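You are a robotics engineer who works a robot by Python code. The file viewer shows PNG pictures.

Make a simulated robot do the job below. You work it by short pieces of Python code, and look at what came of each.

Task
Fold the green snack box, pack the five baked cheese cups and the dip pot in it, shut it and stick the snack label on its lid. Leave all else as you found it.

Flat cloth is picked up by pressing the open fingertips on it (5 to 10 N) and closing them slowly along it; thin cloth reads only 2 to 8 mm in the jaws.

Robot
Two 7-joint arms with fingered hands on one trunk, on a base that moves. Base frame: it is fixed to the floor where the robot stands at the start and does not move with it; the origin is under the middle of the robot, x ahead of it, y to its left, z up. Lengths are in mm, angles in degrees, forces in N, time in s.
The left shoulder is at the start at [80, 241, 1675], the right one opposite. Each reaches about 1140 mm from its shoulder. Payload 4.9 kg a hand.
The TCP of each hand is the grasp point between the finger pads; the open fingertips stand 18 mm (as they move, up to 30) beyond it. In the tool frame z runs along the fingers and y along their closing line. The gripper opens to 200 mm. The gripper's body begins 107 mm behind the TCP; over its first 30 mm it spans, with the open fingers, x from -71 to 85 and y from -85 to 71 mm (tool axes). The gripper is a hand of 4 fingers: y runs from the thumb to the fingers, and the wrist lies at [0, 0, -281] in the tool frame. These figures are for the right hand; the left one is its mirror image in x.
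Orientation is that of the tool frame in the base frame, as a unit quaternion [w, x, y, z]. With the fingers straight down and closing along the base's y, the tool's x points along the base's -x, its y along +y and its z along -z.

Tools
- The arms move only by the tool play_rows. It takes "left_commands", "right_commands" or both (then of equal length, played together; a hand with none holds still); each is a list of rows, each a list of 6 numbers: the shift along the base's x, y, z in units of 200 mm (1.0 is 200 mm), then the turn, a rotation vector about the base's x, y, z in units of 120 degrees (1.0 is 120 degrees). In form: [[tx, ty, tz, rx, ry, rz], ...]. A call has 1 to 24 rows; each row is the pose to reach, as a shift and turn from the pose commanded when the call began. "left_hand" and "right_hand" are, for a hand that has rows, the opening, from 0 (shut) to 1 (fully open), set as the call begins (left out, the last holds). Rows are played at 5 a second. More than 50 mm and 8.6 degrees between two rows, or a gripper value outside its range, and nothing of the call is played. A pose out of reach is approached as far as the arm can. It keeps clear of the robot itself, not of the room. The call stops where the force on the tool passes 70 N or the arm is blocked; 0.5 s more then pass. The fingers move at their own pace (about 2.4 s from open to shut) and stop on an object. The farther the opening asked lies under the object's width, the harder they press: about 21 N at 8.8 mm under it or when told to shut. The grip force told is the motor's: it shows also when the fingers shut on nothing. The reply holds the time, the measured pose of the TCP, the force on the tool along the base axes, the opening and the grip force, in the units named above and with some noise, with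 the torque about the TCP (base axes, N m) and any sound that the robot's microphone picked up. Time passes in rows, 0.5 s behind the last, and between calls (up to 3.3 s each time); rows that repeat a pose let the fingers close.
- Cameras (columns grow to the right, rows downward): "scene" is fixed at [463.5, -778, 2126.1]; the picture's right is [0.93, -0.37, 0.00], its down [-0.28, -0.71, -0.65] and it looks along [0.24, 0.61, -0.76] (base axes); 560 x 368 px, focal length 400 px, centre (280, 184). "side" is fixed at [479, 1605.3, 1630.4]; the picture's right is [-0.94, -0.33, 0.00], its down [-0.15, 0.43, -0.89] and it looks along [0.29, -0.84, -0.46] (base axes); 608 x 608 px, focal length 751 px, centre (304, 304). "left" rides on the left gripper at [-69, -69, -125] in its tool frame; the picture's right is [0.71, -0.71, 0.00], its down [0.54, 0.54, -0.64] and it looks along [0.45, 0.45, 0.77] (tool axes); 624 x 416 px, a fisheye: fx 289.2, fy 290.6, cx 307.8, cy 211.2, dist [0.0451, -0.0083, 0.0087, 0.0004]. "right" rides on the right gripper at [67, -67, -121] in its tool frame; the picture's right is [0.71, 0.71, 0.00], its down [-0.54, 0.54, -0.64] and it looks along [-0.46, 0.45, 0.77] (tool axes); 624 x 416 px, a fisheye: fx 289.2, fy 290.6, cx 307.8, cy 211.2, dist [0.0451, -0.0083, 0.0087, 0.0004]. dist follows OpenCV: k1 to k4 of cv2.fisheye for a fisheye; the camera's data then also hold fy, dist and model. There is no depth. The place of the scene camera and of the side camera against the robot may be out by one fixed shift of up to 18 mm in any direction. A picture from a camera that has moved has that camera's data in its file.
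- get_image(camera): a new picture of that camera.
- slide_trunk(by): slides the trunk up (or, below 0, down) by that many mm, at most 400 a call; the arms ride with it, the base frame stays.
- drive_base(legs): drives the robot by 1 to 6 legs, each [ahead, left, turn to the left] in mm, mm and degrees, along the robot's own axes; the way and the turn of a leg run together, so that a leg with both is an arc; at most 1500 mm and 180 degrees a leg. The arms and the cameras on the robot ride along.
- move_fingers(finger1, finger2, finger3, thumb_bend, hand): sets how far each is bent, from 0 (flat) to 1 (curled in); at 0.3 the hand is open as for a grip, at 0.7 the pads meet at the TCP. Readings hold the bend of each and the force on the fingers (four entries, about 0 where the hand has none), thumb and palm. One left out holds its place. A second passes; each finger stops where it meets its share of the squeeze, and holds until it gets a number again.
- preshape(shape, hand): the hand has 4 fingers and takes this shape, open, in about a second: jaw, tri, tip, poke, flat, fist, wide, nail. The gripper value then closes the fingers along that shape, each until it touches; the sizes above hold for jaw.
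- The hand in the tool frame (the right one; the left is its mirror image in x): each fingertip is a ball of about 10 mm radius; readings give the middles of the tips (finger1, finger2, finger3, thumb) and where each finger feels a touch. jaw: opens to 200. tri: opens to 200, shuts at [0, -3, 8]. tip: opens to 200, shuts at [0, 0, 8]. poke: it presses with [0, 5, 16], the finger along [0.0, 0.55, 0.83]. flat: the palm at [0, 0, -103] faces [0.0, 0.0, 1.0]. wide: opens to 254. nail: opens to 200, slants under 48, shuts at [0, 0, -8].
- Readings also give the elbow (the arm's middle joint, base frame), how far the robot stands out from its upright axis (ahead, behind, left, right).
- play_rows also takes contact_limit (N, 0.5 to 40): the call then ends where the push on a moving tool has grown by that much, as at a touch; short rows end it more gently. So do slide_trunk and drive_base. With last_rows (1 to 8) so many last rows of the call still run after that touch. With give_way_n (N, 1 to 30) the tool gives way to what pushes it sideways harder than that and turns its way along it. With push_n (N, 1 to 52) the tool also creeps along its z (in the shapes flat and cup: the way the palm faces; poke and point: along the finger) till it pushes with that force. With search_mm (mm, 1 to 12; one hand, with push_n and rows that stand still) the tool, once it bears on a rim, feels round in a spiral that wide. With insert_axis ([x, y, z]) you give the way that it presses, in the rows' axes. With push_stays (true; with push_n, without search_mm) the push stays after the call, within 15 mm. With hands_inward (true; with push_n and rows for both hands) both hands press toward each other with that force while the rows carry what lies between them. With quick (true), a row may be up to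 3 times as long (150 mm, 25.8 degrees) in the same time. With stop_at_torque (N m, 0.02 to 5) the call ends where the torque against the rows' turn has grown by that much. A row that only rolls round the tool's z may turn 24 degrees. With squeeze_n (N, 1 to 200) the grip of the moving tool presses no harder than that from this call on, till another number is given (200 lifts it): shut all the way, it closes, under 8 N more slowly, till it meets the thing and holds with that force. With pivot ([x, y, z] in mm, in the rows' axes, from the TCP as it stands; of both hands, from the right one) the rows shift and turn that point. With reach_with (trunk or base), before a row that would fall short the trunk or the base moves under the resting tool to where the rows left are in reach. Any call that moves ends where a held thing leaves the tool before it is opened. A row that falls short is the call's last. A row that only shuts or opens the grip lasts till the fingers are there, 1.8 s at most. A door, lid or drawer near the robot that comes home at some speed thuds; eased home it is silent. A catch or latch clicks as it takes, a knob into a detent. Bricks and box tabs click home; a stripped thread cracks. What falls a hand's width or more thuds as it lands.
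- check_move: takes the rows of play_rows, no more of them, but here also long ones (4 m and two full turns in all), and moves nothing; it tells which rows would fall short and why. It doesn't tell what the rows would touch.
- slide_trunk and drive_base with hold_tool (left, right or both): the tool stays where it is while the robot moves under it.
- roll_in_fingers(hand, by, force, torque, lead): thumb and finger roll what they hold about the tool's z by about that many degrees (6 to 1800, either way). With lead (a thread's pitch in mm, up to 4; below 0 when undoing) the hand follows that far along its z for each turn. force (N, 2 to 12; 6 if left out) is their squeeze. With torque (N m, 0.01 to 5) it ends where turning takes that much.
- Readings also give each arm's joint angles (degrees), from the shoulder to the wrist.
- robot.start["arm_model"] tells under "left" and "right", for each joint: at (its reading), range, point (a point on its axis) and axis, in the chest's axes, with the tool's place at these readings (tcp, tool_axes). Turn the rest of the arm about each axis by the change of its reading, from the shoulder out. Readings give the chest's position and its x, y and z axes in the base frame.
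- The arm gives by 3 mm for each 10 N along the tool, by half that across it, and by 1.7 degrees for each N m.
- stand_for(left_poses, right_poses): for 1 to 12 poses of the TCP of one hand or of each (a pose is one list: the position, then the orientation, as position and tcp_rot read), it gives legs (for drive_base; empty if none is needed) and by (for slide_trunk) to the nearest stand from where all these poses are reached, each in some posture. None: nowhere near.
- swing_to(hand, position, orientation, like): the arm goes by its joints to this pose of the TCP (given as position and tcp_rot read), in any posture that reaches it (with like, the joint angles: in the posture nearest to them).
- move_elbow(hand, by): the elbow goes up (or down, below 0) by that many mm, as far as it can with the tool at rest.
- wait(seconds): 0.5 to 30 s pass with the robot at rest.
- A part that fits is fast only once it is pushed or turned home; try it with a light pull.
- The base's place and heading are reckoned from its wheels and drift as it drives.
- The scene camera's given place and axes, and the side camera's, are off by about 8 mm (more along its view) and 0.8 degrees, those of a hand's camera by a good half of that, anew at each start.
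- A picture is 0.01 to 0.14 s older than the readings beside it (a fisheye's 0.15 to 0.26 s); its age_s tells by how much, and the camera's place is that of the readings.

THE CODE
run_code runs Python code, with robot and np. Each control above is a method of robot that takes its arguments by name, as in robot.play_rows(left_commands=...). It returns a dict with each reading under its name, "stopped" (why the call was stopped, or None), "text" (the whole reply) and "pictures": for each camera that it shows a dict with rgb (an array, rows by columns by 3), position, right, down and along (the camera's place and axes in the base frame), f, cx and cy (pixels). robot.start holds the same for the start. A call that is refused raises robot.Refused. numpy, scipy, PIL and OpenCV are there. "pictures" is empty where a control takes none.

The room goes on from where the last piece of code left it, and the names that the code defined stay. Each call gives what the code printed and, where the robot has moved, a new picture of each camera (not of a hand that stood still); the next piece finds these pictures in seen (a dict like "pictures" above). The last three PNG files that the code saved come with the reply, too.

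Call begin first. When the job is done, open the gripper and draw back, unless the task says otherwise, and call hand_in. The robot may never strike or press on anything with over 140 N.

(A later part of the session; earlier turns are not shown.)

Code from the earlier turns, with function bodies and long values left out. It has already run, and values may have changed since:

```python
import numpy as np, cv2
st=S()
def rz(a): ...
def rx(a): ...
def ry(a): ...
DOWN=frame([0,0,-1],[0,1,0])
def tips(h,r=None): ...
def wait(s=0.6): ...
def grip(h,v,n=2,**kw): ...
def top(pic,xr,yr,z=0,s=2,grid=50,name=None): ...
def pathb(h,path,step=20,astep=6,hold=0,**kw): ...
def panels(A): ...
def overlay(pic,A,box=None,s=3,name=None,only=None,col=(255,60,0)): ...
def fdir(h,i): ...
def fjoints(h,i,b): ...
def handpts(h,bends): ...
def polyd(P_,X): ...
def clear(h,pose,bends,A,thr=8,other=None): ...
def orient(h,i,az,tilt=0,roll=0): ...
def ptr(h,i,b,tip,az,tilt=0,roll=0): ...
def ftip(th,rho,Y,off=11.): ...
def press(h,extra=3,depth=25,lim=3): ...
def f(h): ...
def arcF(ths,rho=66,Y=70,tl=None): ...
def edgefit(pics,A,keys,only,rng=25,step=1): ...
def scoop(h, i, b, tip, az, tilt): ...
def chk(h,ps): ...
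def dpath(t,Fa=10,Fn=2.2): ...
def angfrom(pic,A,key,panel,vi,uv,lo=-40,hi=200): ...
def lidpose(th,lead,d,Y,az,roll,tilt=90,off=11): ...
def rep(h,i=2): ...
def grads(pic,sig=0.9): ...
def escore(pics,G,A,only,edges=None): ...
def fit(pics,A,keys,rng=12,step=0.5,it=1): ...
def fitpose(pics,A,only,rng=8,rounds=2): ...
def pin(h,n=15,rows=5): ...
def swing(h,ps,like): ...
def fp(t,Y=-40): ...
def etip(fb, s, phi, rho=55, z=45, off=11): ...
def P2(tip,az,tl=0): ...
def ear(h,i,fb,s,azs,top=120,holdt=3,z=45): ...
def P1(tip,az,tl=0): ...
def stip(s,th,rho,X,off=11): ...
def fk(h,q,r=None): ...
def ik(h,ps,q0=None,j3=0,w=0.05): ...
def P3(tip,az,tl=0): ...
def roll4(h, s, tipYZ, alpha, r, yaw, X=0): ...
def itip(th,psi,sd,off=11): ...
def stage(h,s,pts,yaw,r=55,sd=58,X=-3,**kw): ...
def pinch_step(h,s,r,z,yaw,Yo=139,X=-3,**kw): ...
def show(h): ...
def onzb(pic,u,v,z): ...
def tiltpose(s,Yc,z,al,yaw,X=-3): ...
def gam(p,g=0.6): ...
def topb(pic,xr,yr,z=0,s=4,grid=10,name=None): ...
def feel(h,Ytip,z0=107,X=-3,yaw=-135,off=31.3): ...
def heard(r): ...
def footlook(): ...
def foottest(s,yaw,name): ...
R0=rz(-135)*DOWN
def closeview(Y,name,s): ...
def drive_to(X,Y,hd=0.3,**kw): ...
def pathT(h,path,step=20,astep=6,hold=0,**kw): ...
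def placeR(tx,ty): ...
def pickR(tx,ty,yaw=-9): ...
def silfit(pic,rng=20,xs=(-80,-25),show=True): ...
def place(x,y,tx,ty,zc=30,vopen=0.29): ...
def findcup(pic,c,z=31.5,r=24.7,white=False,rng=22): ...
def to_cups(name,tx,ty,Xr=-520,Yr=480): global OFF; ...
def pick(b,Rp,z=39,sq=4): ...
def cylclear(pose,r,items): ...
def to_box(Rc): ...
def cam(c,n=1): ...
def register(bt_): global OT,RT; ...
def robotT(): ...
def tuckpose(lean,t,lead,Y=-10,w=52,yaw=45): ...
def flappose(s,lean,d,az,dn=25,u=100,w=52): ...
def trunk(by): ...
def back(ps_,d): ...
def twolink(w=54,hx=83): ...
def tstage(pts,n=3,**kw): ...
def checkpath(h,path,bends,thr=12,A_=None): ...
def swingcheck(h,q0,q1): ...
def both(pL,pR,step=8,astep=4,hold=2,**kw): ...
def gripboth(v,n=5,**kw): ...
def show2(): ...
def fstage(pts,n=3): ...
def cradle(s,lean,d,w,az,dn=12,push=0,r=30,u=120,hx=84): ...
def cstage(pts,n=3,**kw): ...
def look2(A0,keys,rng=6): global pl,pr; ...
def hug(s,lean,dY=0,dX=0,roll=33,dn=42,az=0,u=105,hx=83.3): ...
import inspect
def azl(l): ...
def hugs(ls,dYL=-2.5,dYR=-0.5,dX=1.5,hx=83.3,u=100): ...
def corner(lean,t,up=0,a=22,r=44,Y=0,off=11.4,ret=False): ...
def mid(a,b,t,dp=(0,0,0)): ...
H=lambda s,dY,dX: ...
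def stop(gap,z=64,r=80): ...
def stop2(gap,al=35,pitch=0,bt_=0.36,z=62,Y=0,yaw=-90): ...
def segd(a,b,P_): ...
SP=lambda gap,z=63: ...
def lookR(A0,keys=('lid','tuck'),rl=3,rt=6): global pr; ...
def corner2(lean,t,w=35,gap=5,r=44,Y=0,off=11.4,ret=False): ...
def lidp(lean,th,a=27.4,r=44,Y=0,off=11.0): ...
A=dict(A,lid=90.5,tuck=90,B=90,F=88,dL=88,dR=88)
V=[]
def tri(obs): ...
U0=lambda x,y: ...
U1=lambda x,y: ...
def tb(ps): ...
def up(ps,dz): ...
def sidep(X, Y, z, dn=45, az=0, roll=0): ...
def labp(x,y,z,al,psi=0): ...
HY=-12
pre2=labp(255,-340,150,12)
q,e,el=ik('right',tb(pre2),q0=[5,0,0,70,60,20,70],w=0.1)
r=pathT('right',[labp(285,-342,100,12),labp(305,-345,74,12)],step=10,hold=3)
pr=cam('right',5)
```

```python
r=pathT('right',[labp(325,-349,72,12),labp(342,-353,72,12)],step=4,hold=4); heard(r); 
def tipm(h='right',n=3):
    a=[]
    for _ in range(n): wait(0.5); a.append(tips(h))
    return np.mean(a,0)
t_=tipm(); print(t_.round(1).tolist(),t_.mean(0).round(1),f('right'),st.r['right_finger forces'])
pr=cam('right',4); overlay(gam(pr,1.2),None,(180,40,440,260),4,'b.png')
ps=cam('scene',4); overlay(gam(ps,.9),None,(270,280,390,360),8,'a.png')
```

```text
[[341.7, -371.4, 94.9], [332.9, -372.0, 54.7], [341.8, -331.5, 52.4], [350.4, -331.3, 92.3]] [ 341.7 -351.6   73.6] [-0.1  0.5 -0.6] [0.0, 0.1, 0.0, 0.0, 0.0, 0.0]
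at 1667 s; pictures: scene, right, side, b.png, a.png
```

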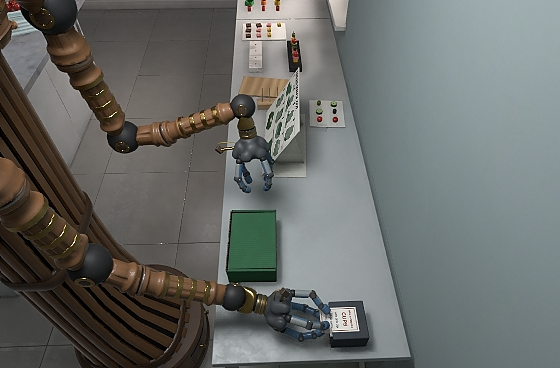

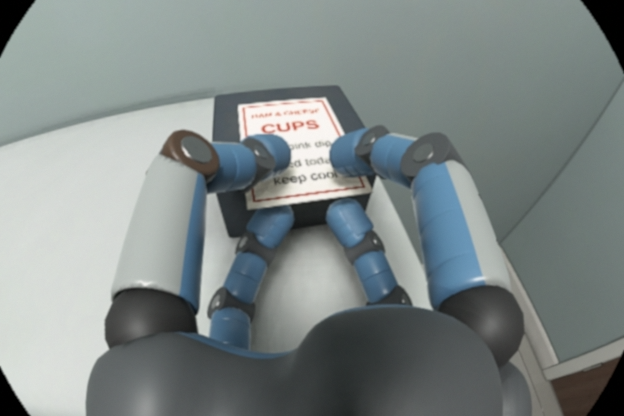

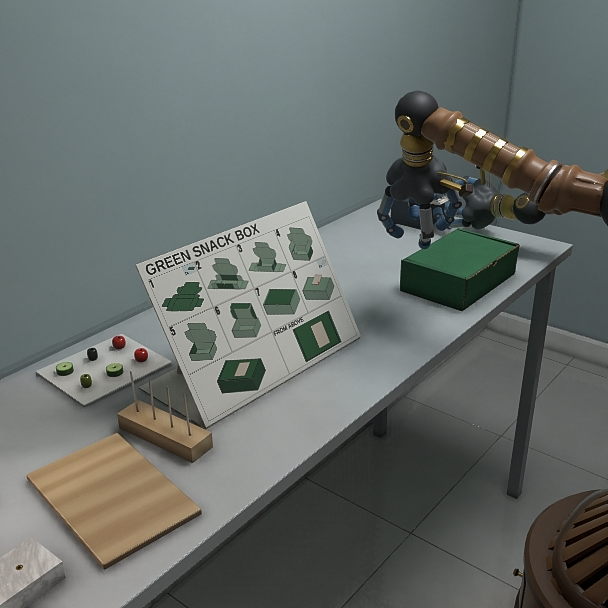

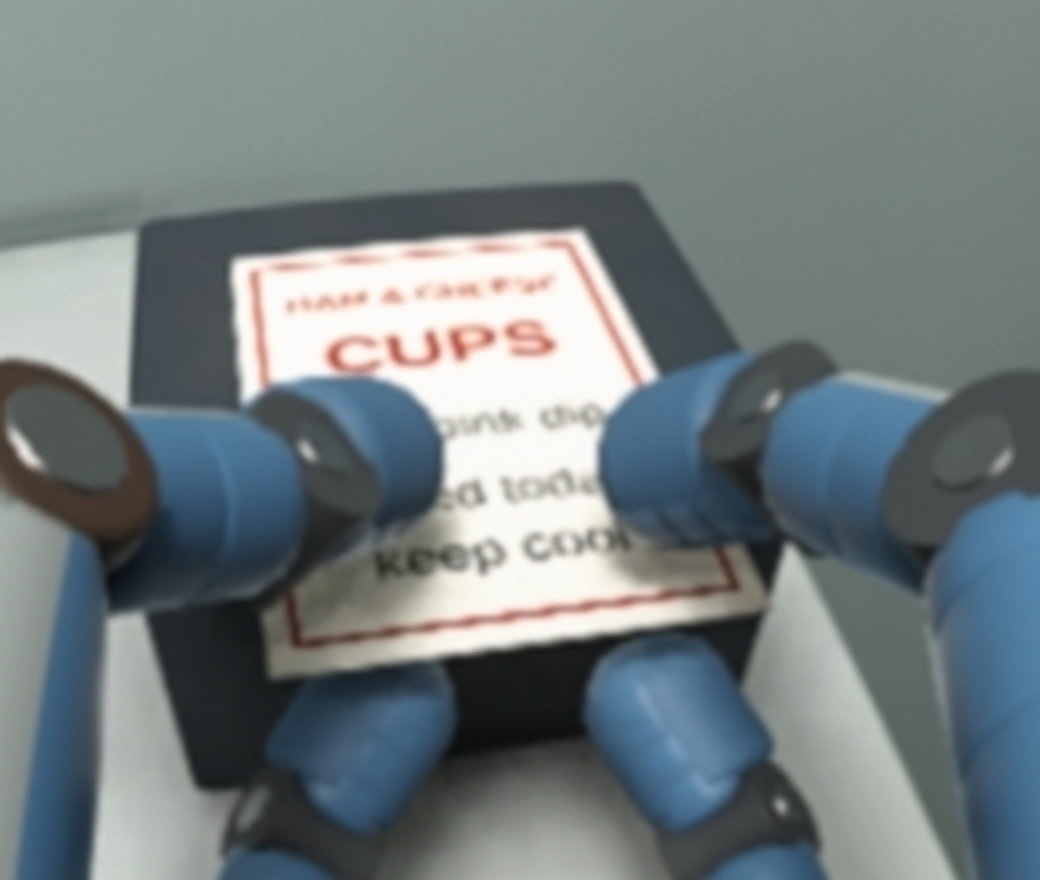

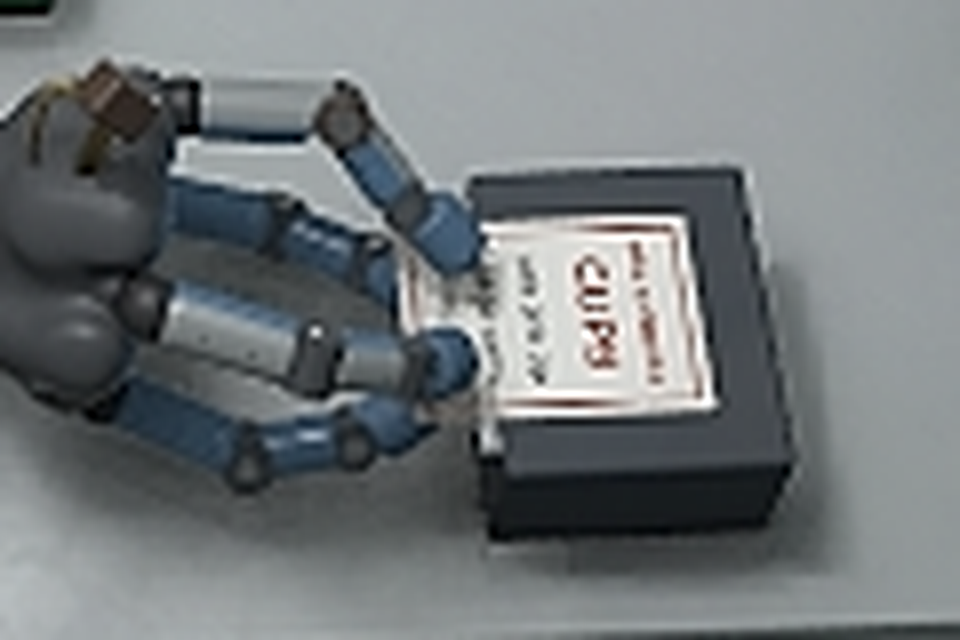

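```python
r=pathT('right',[labp(343.5,-353.3,71.4,12)],step=2,hold=3,right_hand=0.11); heard(r); print(np.round(tips('right'),1).tolist(),f('right'),st.r['right_finger forces'])
r=grip('right',0.0,8,squeeze_n=10); heard(r)
t_=tipm(); print(t_.round(1).tolist(),t_.mean(0).round(1),f('right'),st.r['right_finger forces'],st.r['right_bend'],st.r['right_grip_width'],st.r['right_gripper_force'],st.r['right_fingertips'])
pr=cam('right',4); overlay(gam(pr,1.2),None,(180,40,440,260),4,'b.png')
ps=cam('scene',4); overlay(gam(ps,.9),None,(270,280,390,360),8,'a.png')
```

```text
[[341.9, -361.5, 85.3], [336.4, -360.7, 62.7], [340.6, -338.6, 61.3], [347.1, -337.3, 84.5]] [-0.2  0.   0.3] [0.5, 0.0, 0.0, 0.1, 0.6, 0.0]
[[339.4, -359.1, 83.1], [335.6, -360.4, 67.0], [338.7, -342.1, 66.5], [344.5, -341.6, 83.6]] [ 339.6 -350.8   75.1] [ 0.2 -0.3  4. ] [5.6, 6.2, 0.0, 0.1, 4.2, 0.0] [0.71, 0.71, 0.71, 0.66] 20.1 10.0 [[11.7, -0.7, 3.8], [0.9, 11.9, 3.6], [-12.1, -1.4, 2.8], [0.0, -14.7, 4.9]]
at 1671 s; pictures: scene, right, side, b.png, a.png
```

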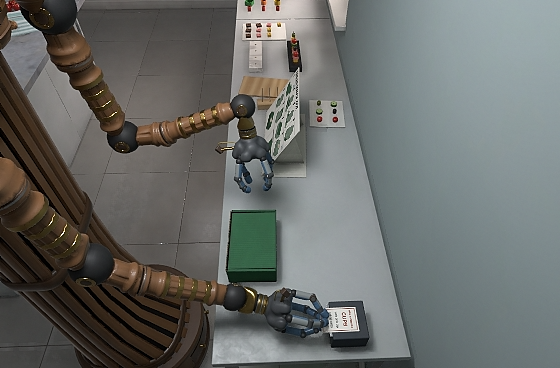

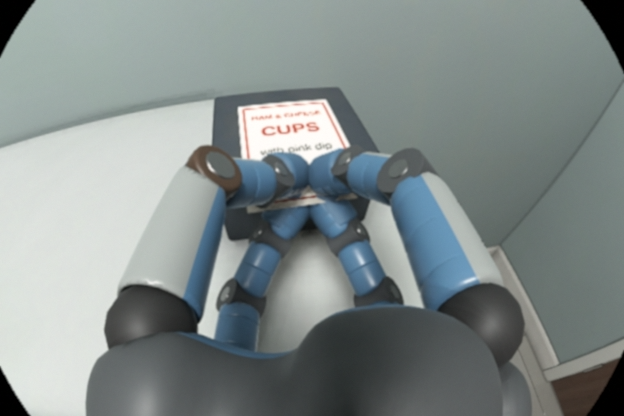

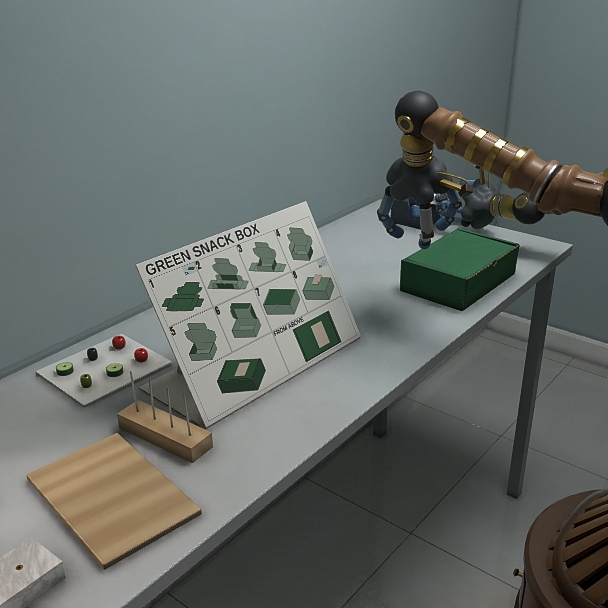

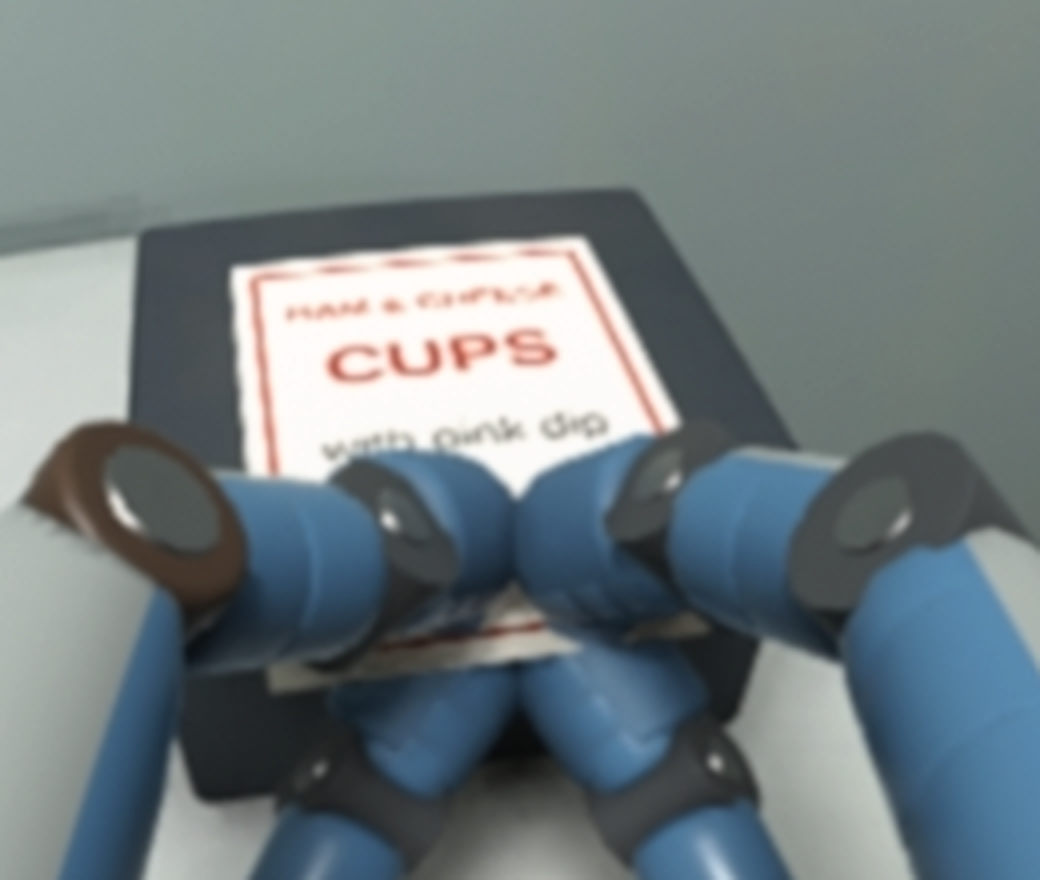

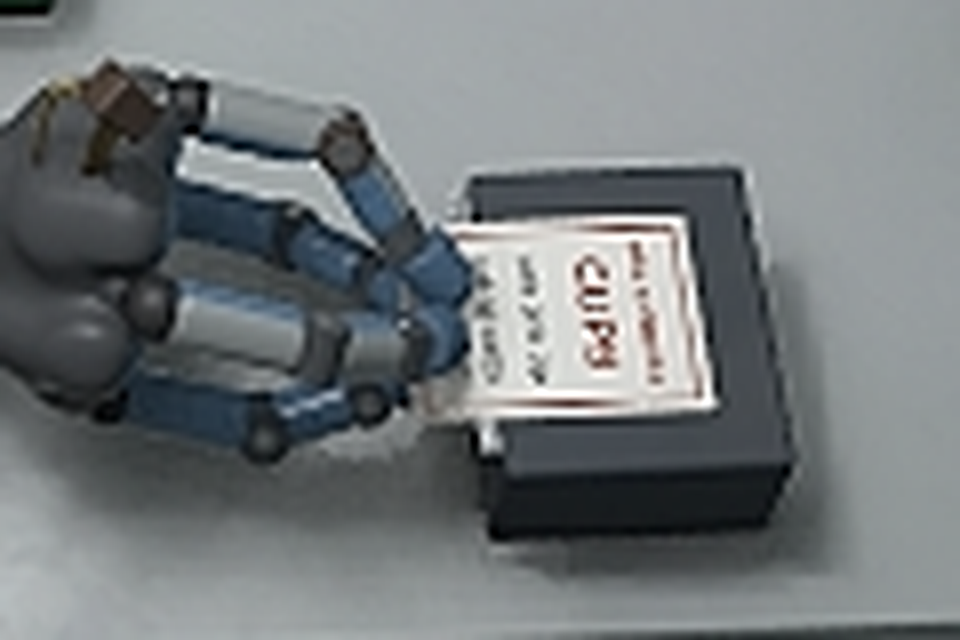

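```python
r=grip('right',0.12,4); heard(r)
r=pathT('right',[labp(348,-353.3,73.2,10)],step=1.5,astep=1,hold=3); heard(r); print(np.round(tips('right'),1).tolist(),f('right'),st.r['right_finger forces'])
r=grip('right',0.0,8,squeeze_n=14); heard(r)
t_=tipm(); print(t_.round(1).tolist(),t_.mean(0).round(1),f('right'),st.r['right_finger forces'],st.r['right_bend'],st.r['right_grip_width'],st.r['right_gripper_force'],st.r['right_fingertips'],st.r['right_moment'])
print([k for k in st.r if 'touch' in k],[st.r[k] for k in st.r if 'touch' in k])
pr=cam('right',4); overlay(gam(pr,1.2),None,(180,40,440,260),4,'b.png')
ps=cam('scene',4); overlay(gam(ps,.9),None,(270,280,390,360),8,'a.png')
```

```text
[[343.3, -361.6, 83.7], [340.3, -361.2, 64.0], [342.3, -342.1, 64.8], [348.8, -341.9, 83.9]] [-0.   0.1 -0.3] [0.2, 0.6, 0.9, 0.1, 0.2, 0.1]
[[347.4, -360.0, 82.5], [345.5, -359.9, 67.9], [345.5, -344.2, 67.6], [350.4, -345.8, 82.2]] [ 347.2 -352.5   75.1] [ 2.9 -1.3  2.1] [14.5, 15.4, 0.0, 0.0, 12.8, 0.0] [0.7, 0.7, 0.71, 0.68] 9.1 14.1 [[10.0, -0.2, 6.9], [-0.6, 10.0, 7.5], [-11.6, -0.7, 4.2], [-0.1, -10.6, 6.8]] [-0.05, -0.08, -0.04]
['right_touch'] [[[5.7, 1.2, 7.7], [1.4, 4.6, 5.2], None, [-0.9, -6.1, 7.6]]]
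at 1678 s; pictures: scene, right, side, b.png, a.png
```

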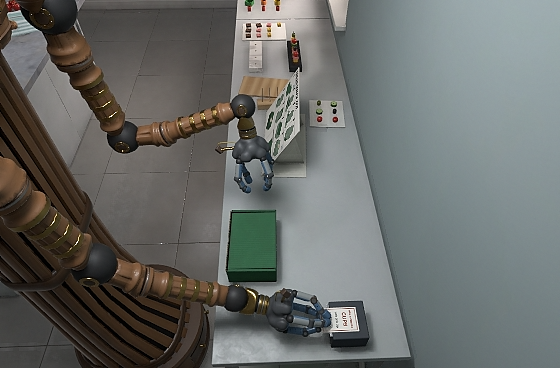

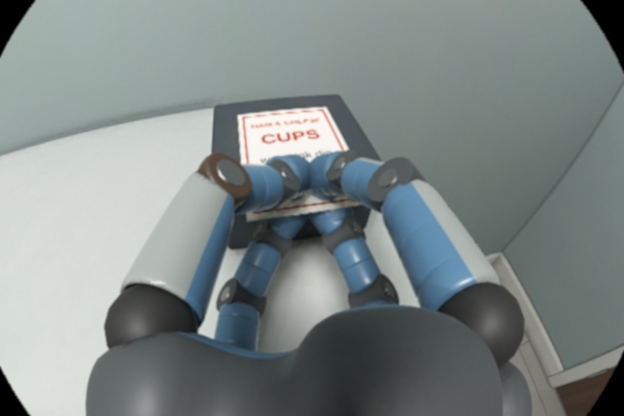

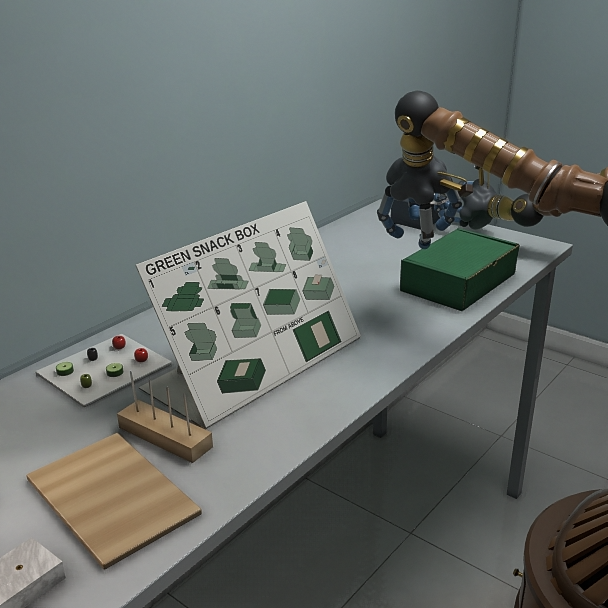

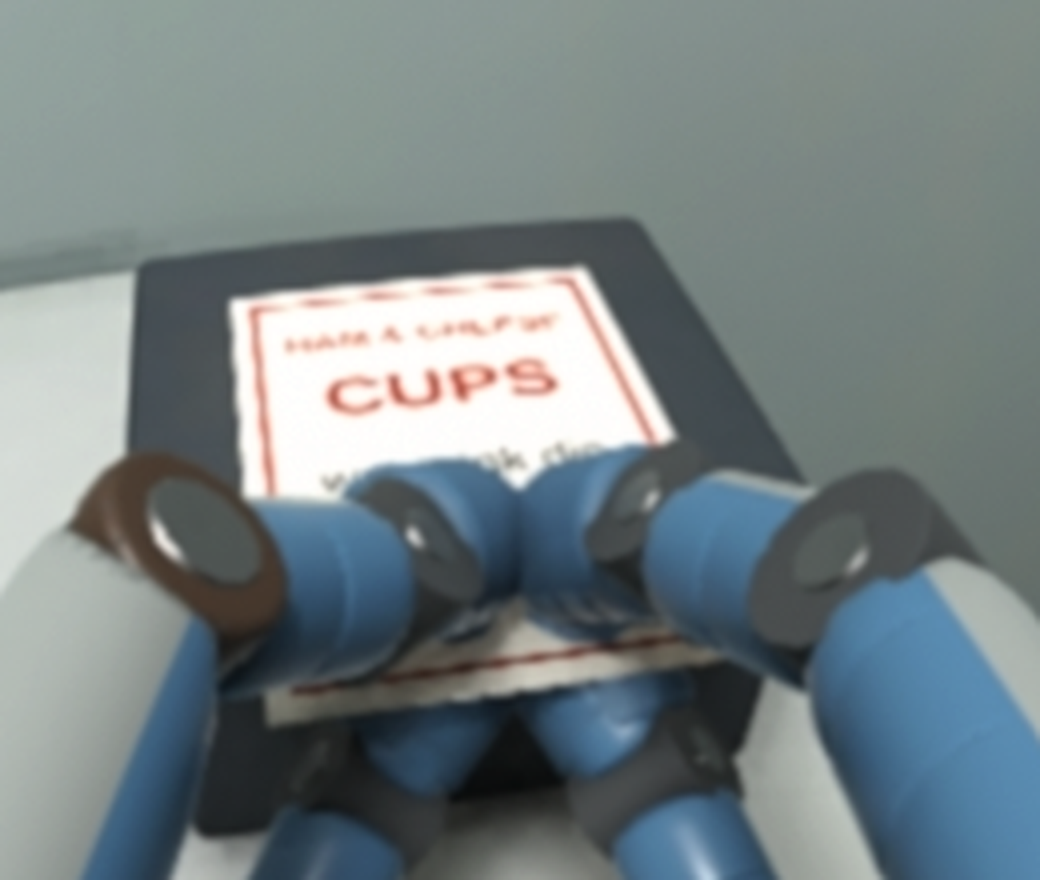

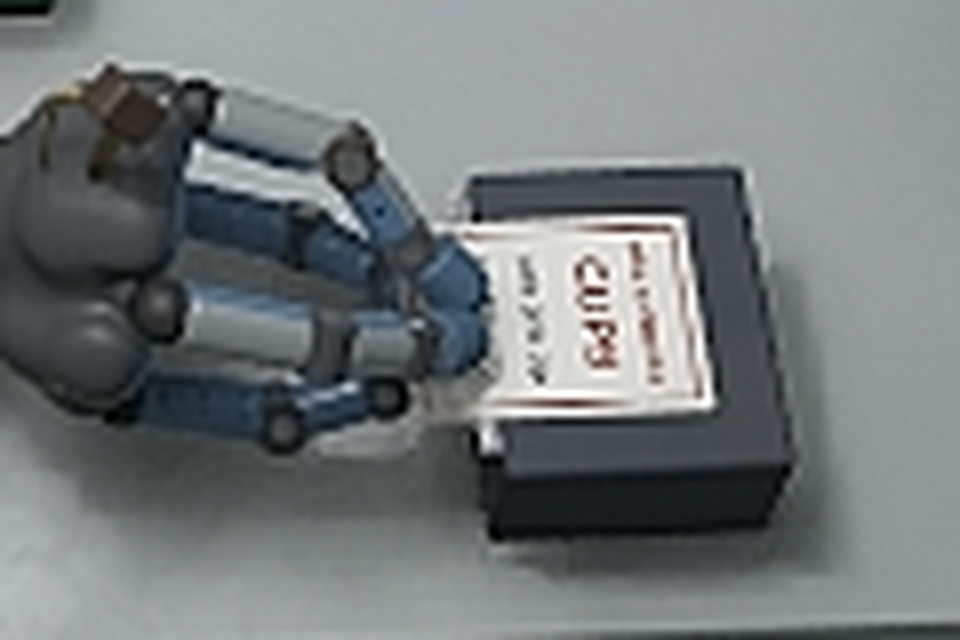

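```python
for dz in (2,5,8,12):
    r=pathT('right',[labp(348,-353.3,73.2+dz,10)],step=1,hold=2,drop_ok=False); heard(r)
    print(dz,tips('right').mean(0).round(1),f('right'),st.r['right_finger forces'],st.r['right_moment'],st.r['right_grip_width'])
    if r['stopped'] or np.abs(f('right')).max()>8: break
pr=cam('right',4); overlay(gam(pr,1.2),None,(180,40,440,260),4,'b.png')
ps=cam('scene',4); overlay(gam(ps,.9),None,(270,280,390,360),8,'a.png')
```

```text
2 [ 347.  -352.1   75.3] [ 3.3 -0.7 -0.5] [13.9, 16.5, 0.0, 0.1, 12.0, 0.1] [0.02, -0.01, -0.03] 8.9
5 [ 345.5 -351.5   74.3] [-0.2  1.2 -7.1] [13.9, 18.2, 0.0, 0.1, 0.0, 0.0] [0.09, 0.06, 0.0] 8.5
8 [ 345.3 -352.2   75.9] [-0.2  1.7 -9.9] [0.0, 18.5, 0.1, 0.0, 0.0, 0.0] [0.15, 0.08, 0.04] 8.8
at 1682 s; pictures: scene, right, side, b.png, a.png
```

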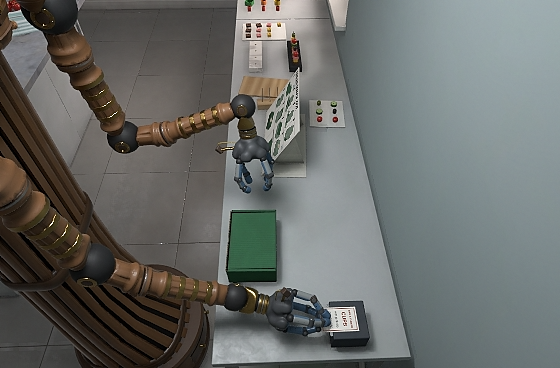

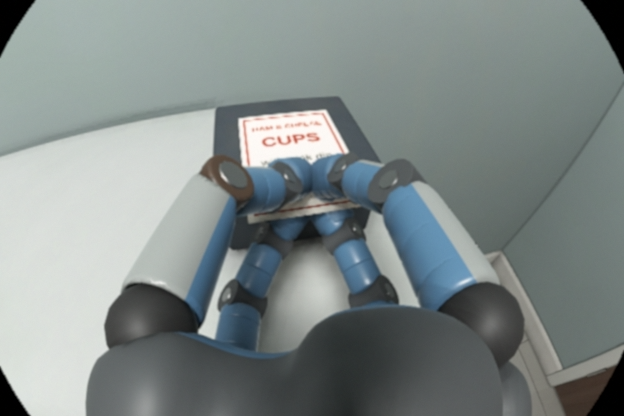

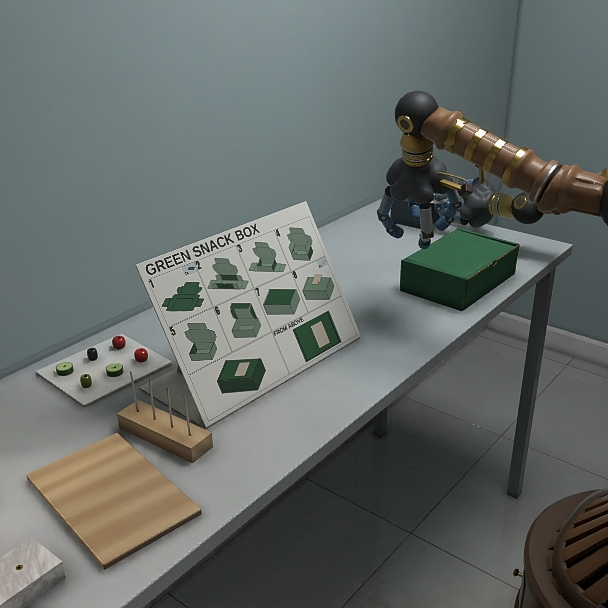

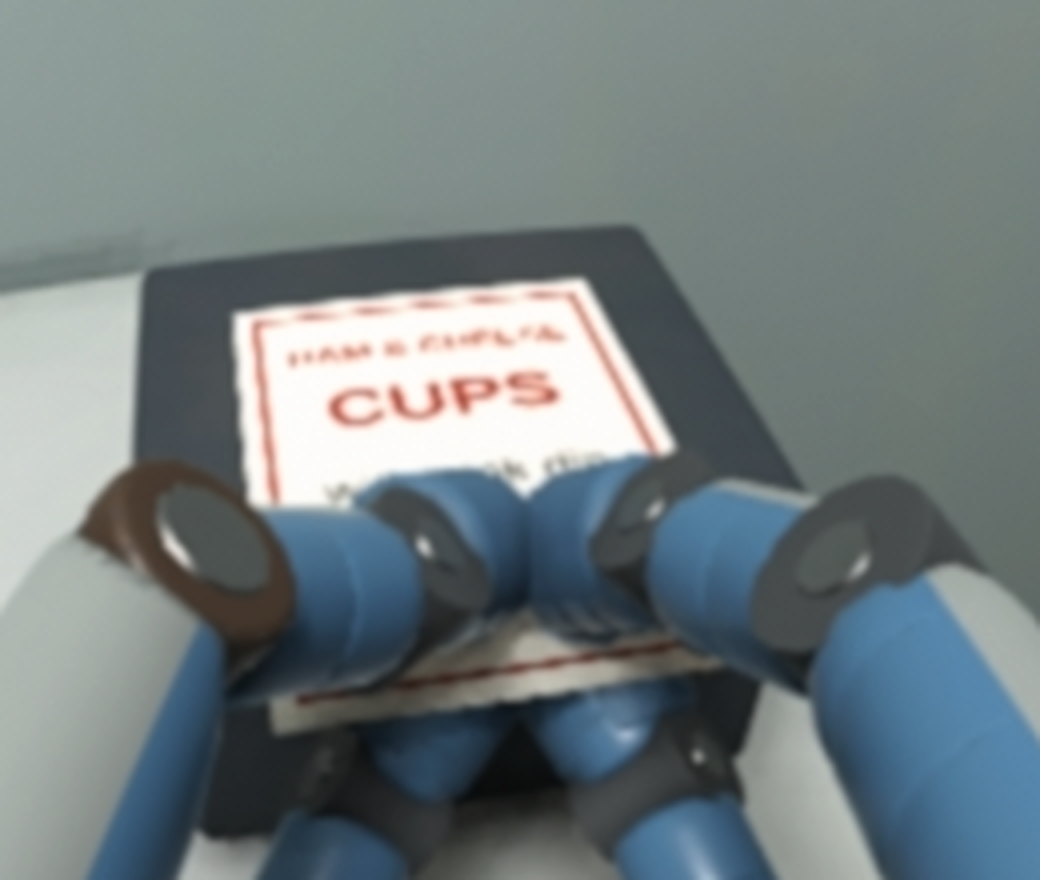

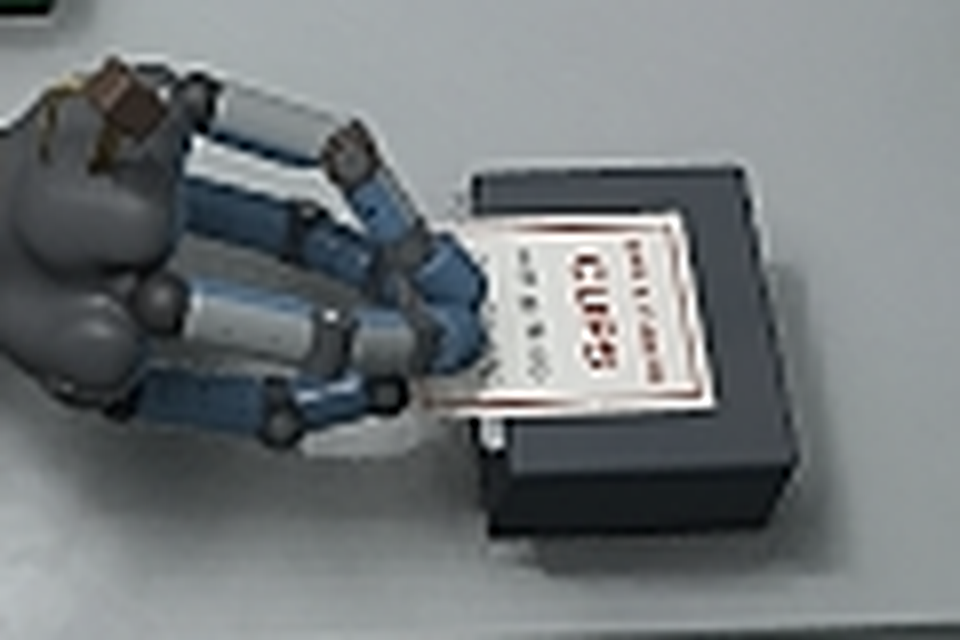

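```python
r=pathT('right',[labp(347,-353.3,75,10)],step=1,hold=2,drop_ok=False); heard(r)
print(tips('right').mean(0).round(1),f('right'),st.r['right_finger forces'],st.r['right_touch'])
for dx in (2,4,7,11):
    r=pathT('right',[labp(347-dx,-353.3,75+dx*.1,10)],step=1,hold=2,drop_ok=False); heard(r)
    print(dx,tips('right').mean(0).round(1),f('right'),st.r['right_finger forces'],st.r['right_moment'],st.r['right_grip_width'],st.r['right_touch'])
    if r['stopped'] or np.abs(f('right')).max()>6: break
pr=cam('right',4); overlay(gam(pr,1.2),None,(180,40,440,260),4,'b.png')
ps=cam('scene',4); overlay(gam(ps,.9),None,(270,280,390,360),8,'a.png')
```

```text
[ 345.4 -350.5   74.1] [ 0.5 -0.2 -1.2] [12.0, 11.6, 0.0, 0.1, 0.0, 0.1] [[4.3, 0.2, 6.2], [1.2, 6.8, 7.4], None, None]
2 [ 342.8 -350.2   76.4] [-0.  -0.1  0.2] [13.4, 12.0, 0.0, 0.0, 0.1, 0.0] [-0.04, -0.04, -0.01] 9.8 [[5.1, 0.6, 6.9], [1.6, 6.2, 6.6], None, None]
4 [ 340.  -349.9   75.2] [ 0.1 -0.1  0.6] [13.5, 12.0, 0.0, 0.0, 0.0, 0.0] [-0.01, -0.06, 0.01] 9.8 [[4.9, 1.6, 7.7], [2.4, 5.5, 5.2], None, None]
7 [ 337.  -352.1   75.1] [ 0.  -0.   0.2] [13.7, 12.2, 0.0, 0.0, 0.1, 0.0] [0.0, -0.01, -0.01] 9.9 [[5.6, 1.4, 7.1], [1.5, 6.3, 6.0], None, None]
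11 [ 332.8 -350.7   77.2] [ 0.2 -0.1  0.2] [13.6, 11.3, 5.0, 0.1, 0.0, 0.0] [0.0, -0.04, 0.0] 9.8 [[4.5, 1.7, 7.1], [2.4, 5.9, 6.4], [-6.5, -0.4, 3.8], None]
at 1690 s; pictures: scene, right, side, b.png, a.png
```

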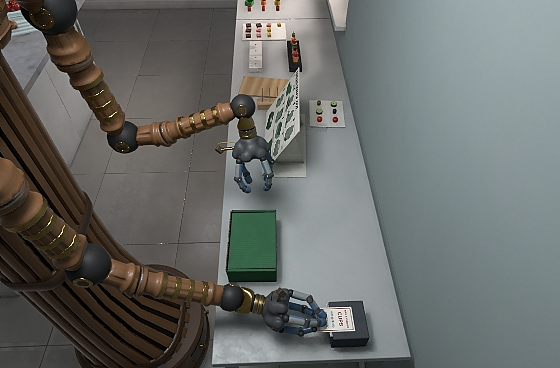

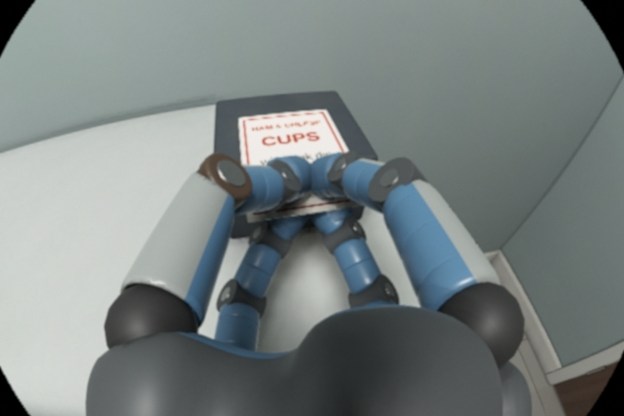

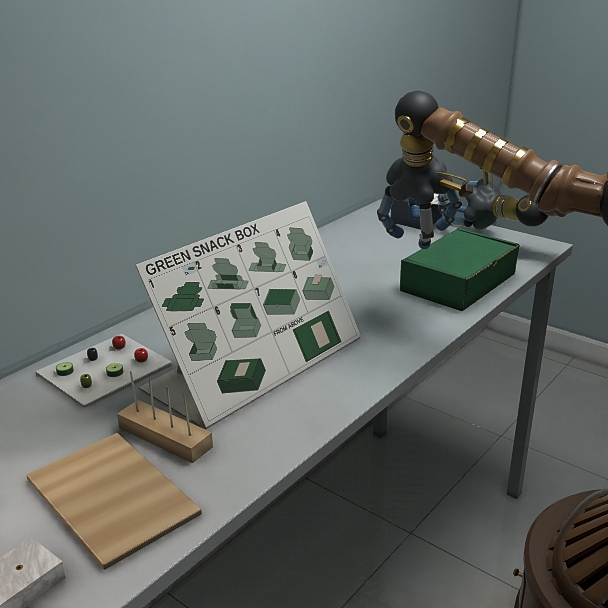

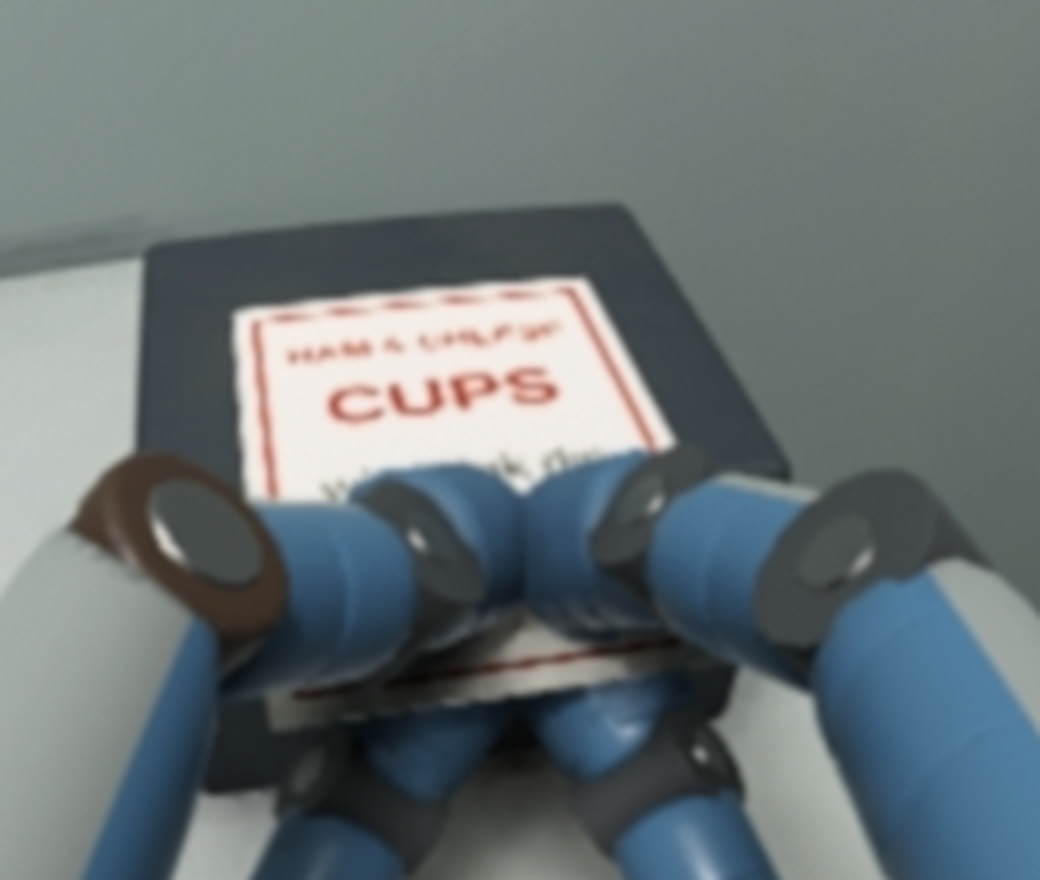

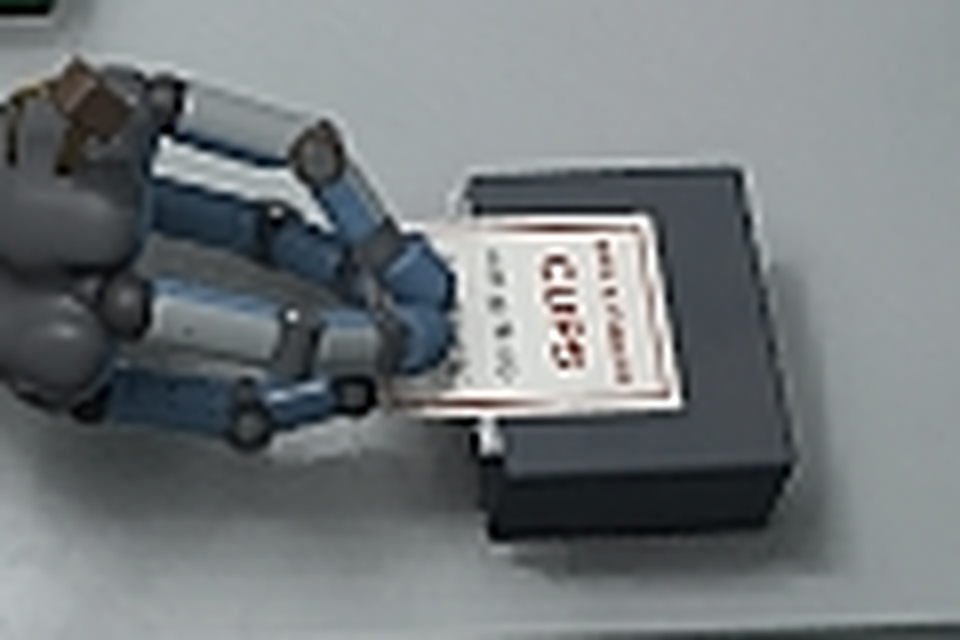

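```python
r=pathT('right',[labp(330,-353.3,90,10),labp(318,-353.3,115,10),labp(290,-350,140,10)],step=4,hold=3,drop_ok=False); heard(r)
print(tips('right').mean(0).round(1),f('right'),st.r['right_finger forces'],st.r['right_grip_width'],st.r['right_joint angles'])
wait(0.5)
pr=cam('right',4); a=overlay(gam(pr,1.2),None,(180,40,440,260),4,'b.png')
ps=cam('scene',4); overlay(gam(ps,.9),None,(260,260,390,360),8,'a.png')
pd=cam('side',4); overlay(gam(pd,.9),None,(390,130,530,240),7,'c.png')
```

```text
[ 286.8 -347.4  140.1] [-0. -0.  0.] [13.9, 11.0, 0.0, 0.0, 0.0, 0.0] 9.8 [-1.1, -5.8, -1.4, 78.9, 63.1, 15.3, 72.5]
at 1696 s; pictures: scene, right, side, b.png, a.png, c.png
```

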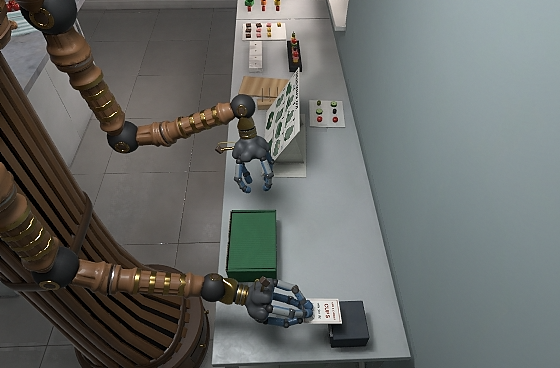

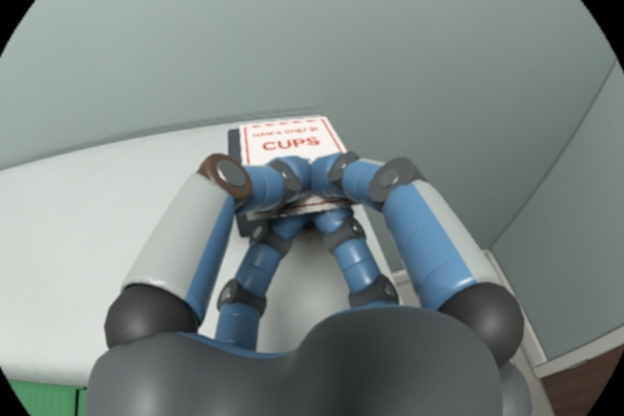

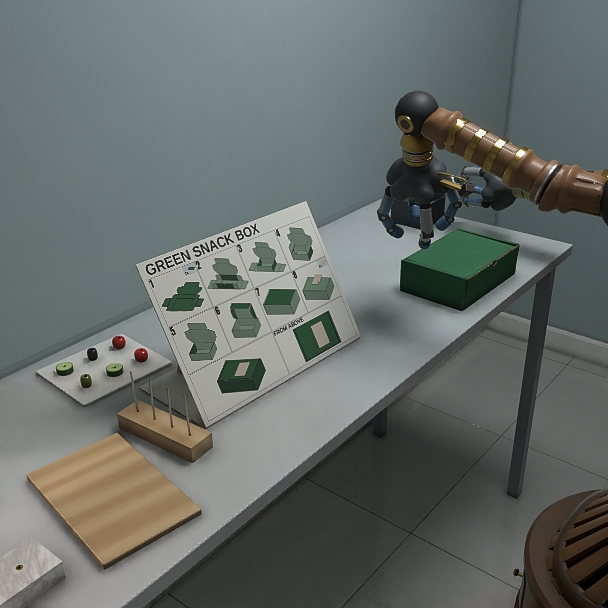

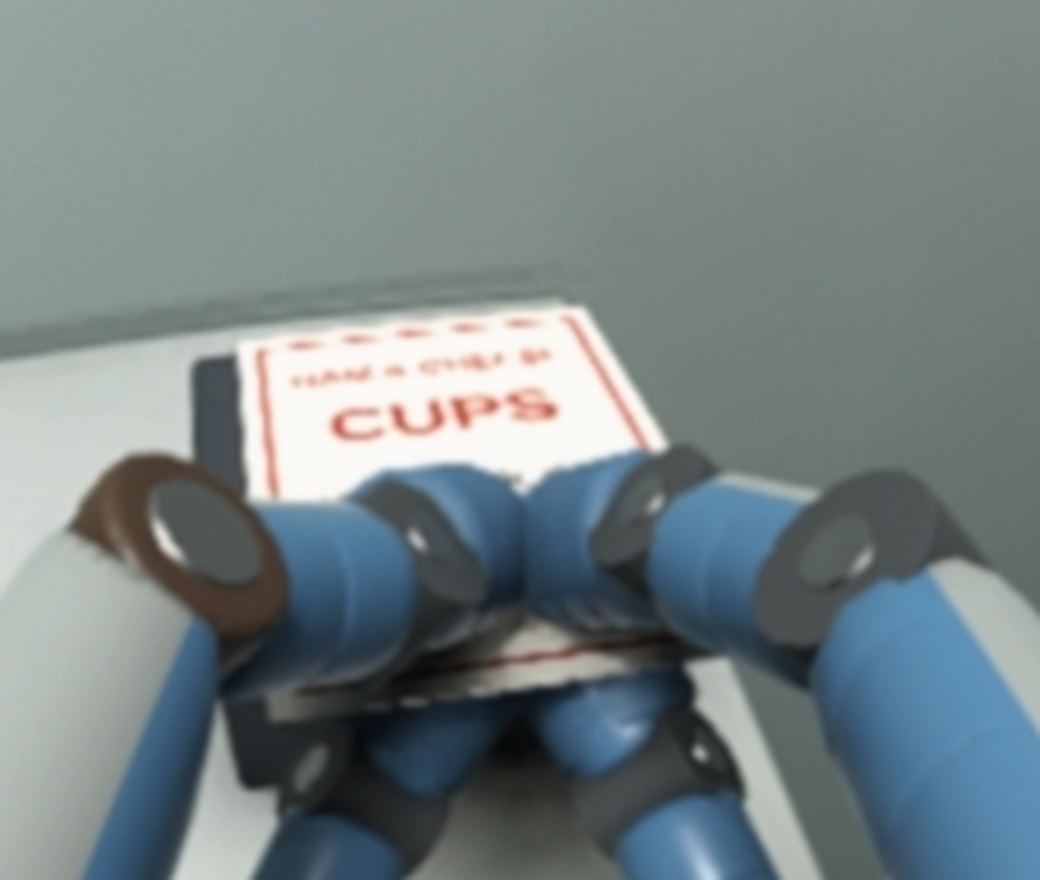

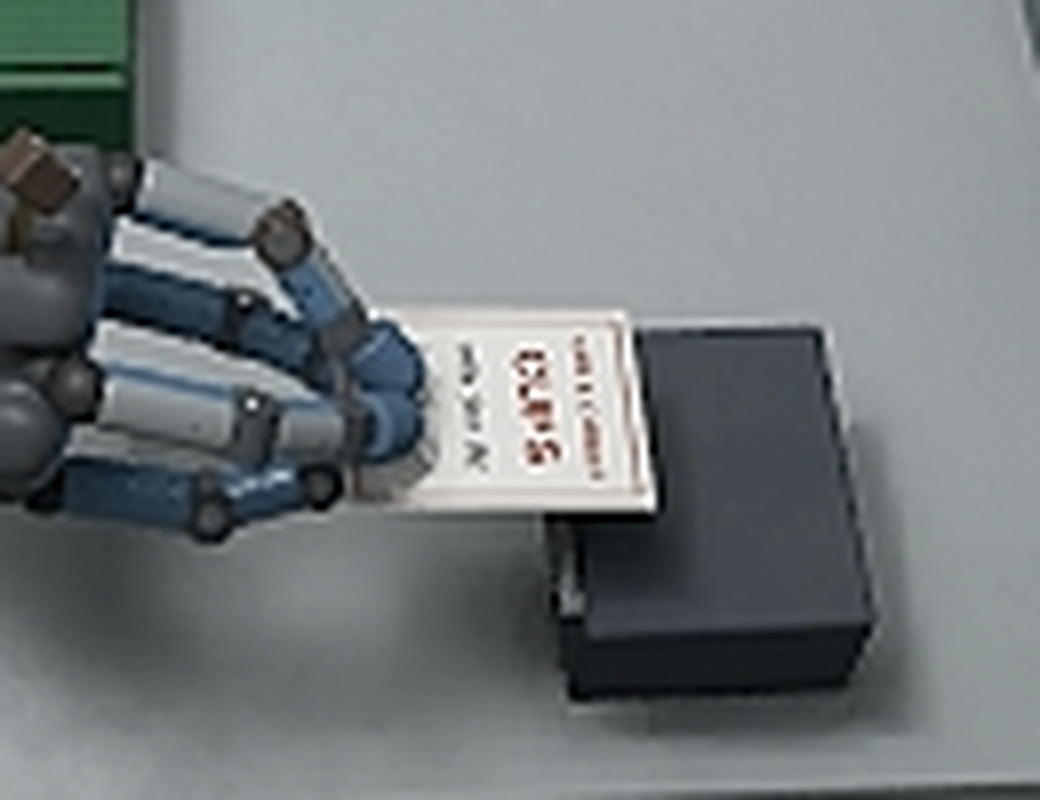

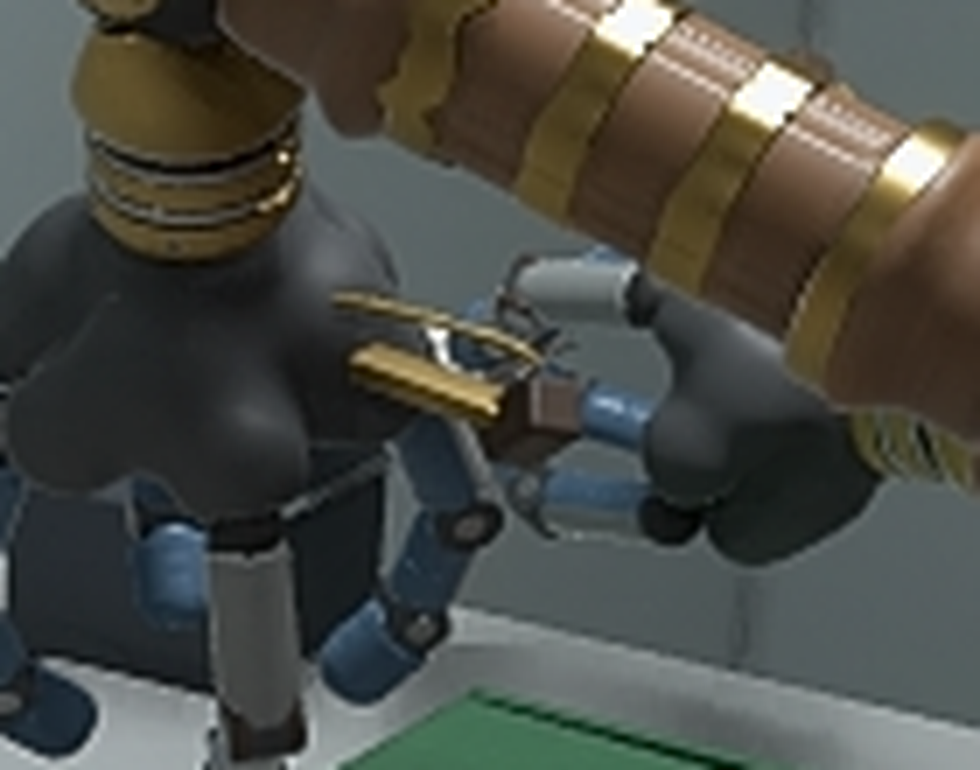

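```python
pR0=cam('right',4)
vp=tb((np.array([105,250,190.]),rz(45)*ry(-20)*R0))
checkpath('left',[vp],[.45]*4,40); print(ik('left',vp,q0=st.r['left_joint angles'],w=0.1), chk('left',vp))
r=pathb('left',[vp],step=18,astep=6,hold=3,left_hand=0.7,drop_ok=False); heard(r); print(st.r['left_joint angles'],st.r['right_finger forces'])
wait(0.5); pl=cam('left',6); overlay(gam(pl,1.0),None,(140,0,480,280),3.3,'a.png')
```

```text
(array([  0.4,  -5.8,   0.2, 115.7, -14.2, -95.4,  -2.8]), 0.0027422448356067245, array([-365.1,  184.7,  351.9])) every row is in reach
[2.2, -6.1, -0.8, 116.5, -13.5, -95.3, -3.5] [13.8, 11.0, 0.0, 0.0, 0.1, 0.0]
at 1699 s; pictures: scene, left, side, a.png
```

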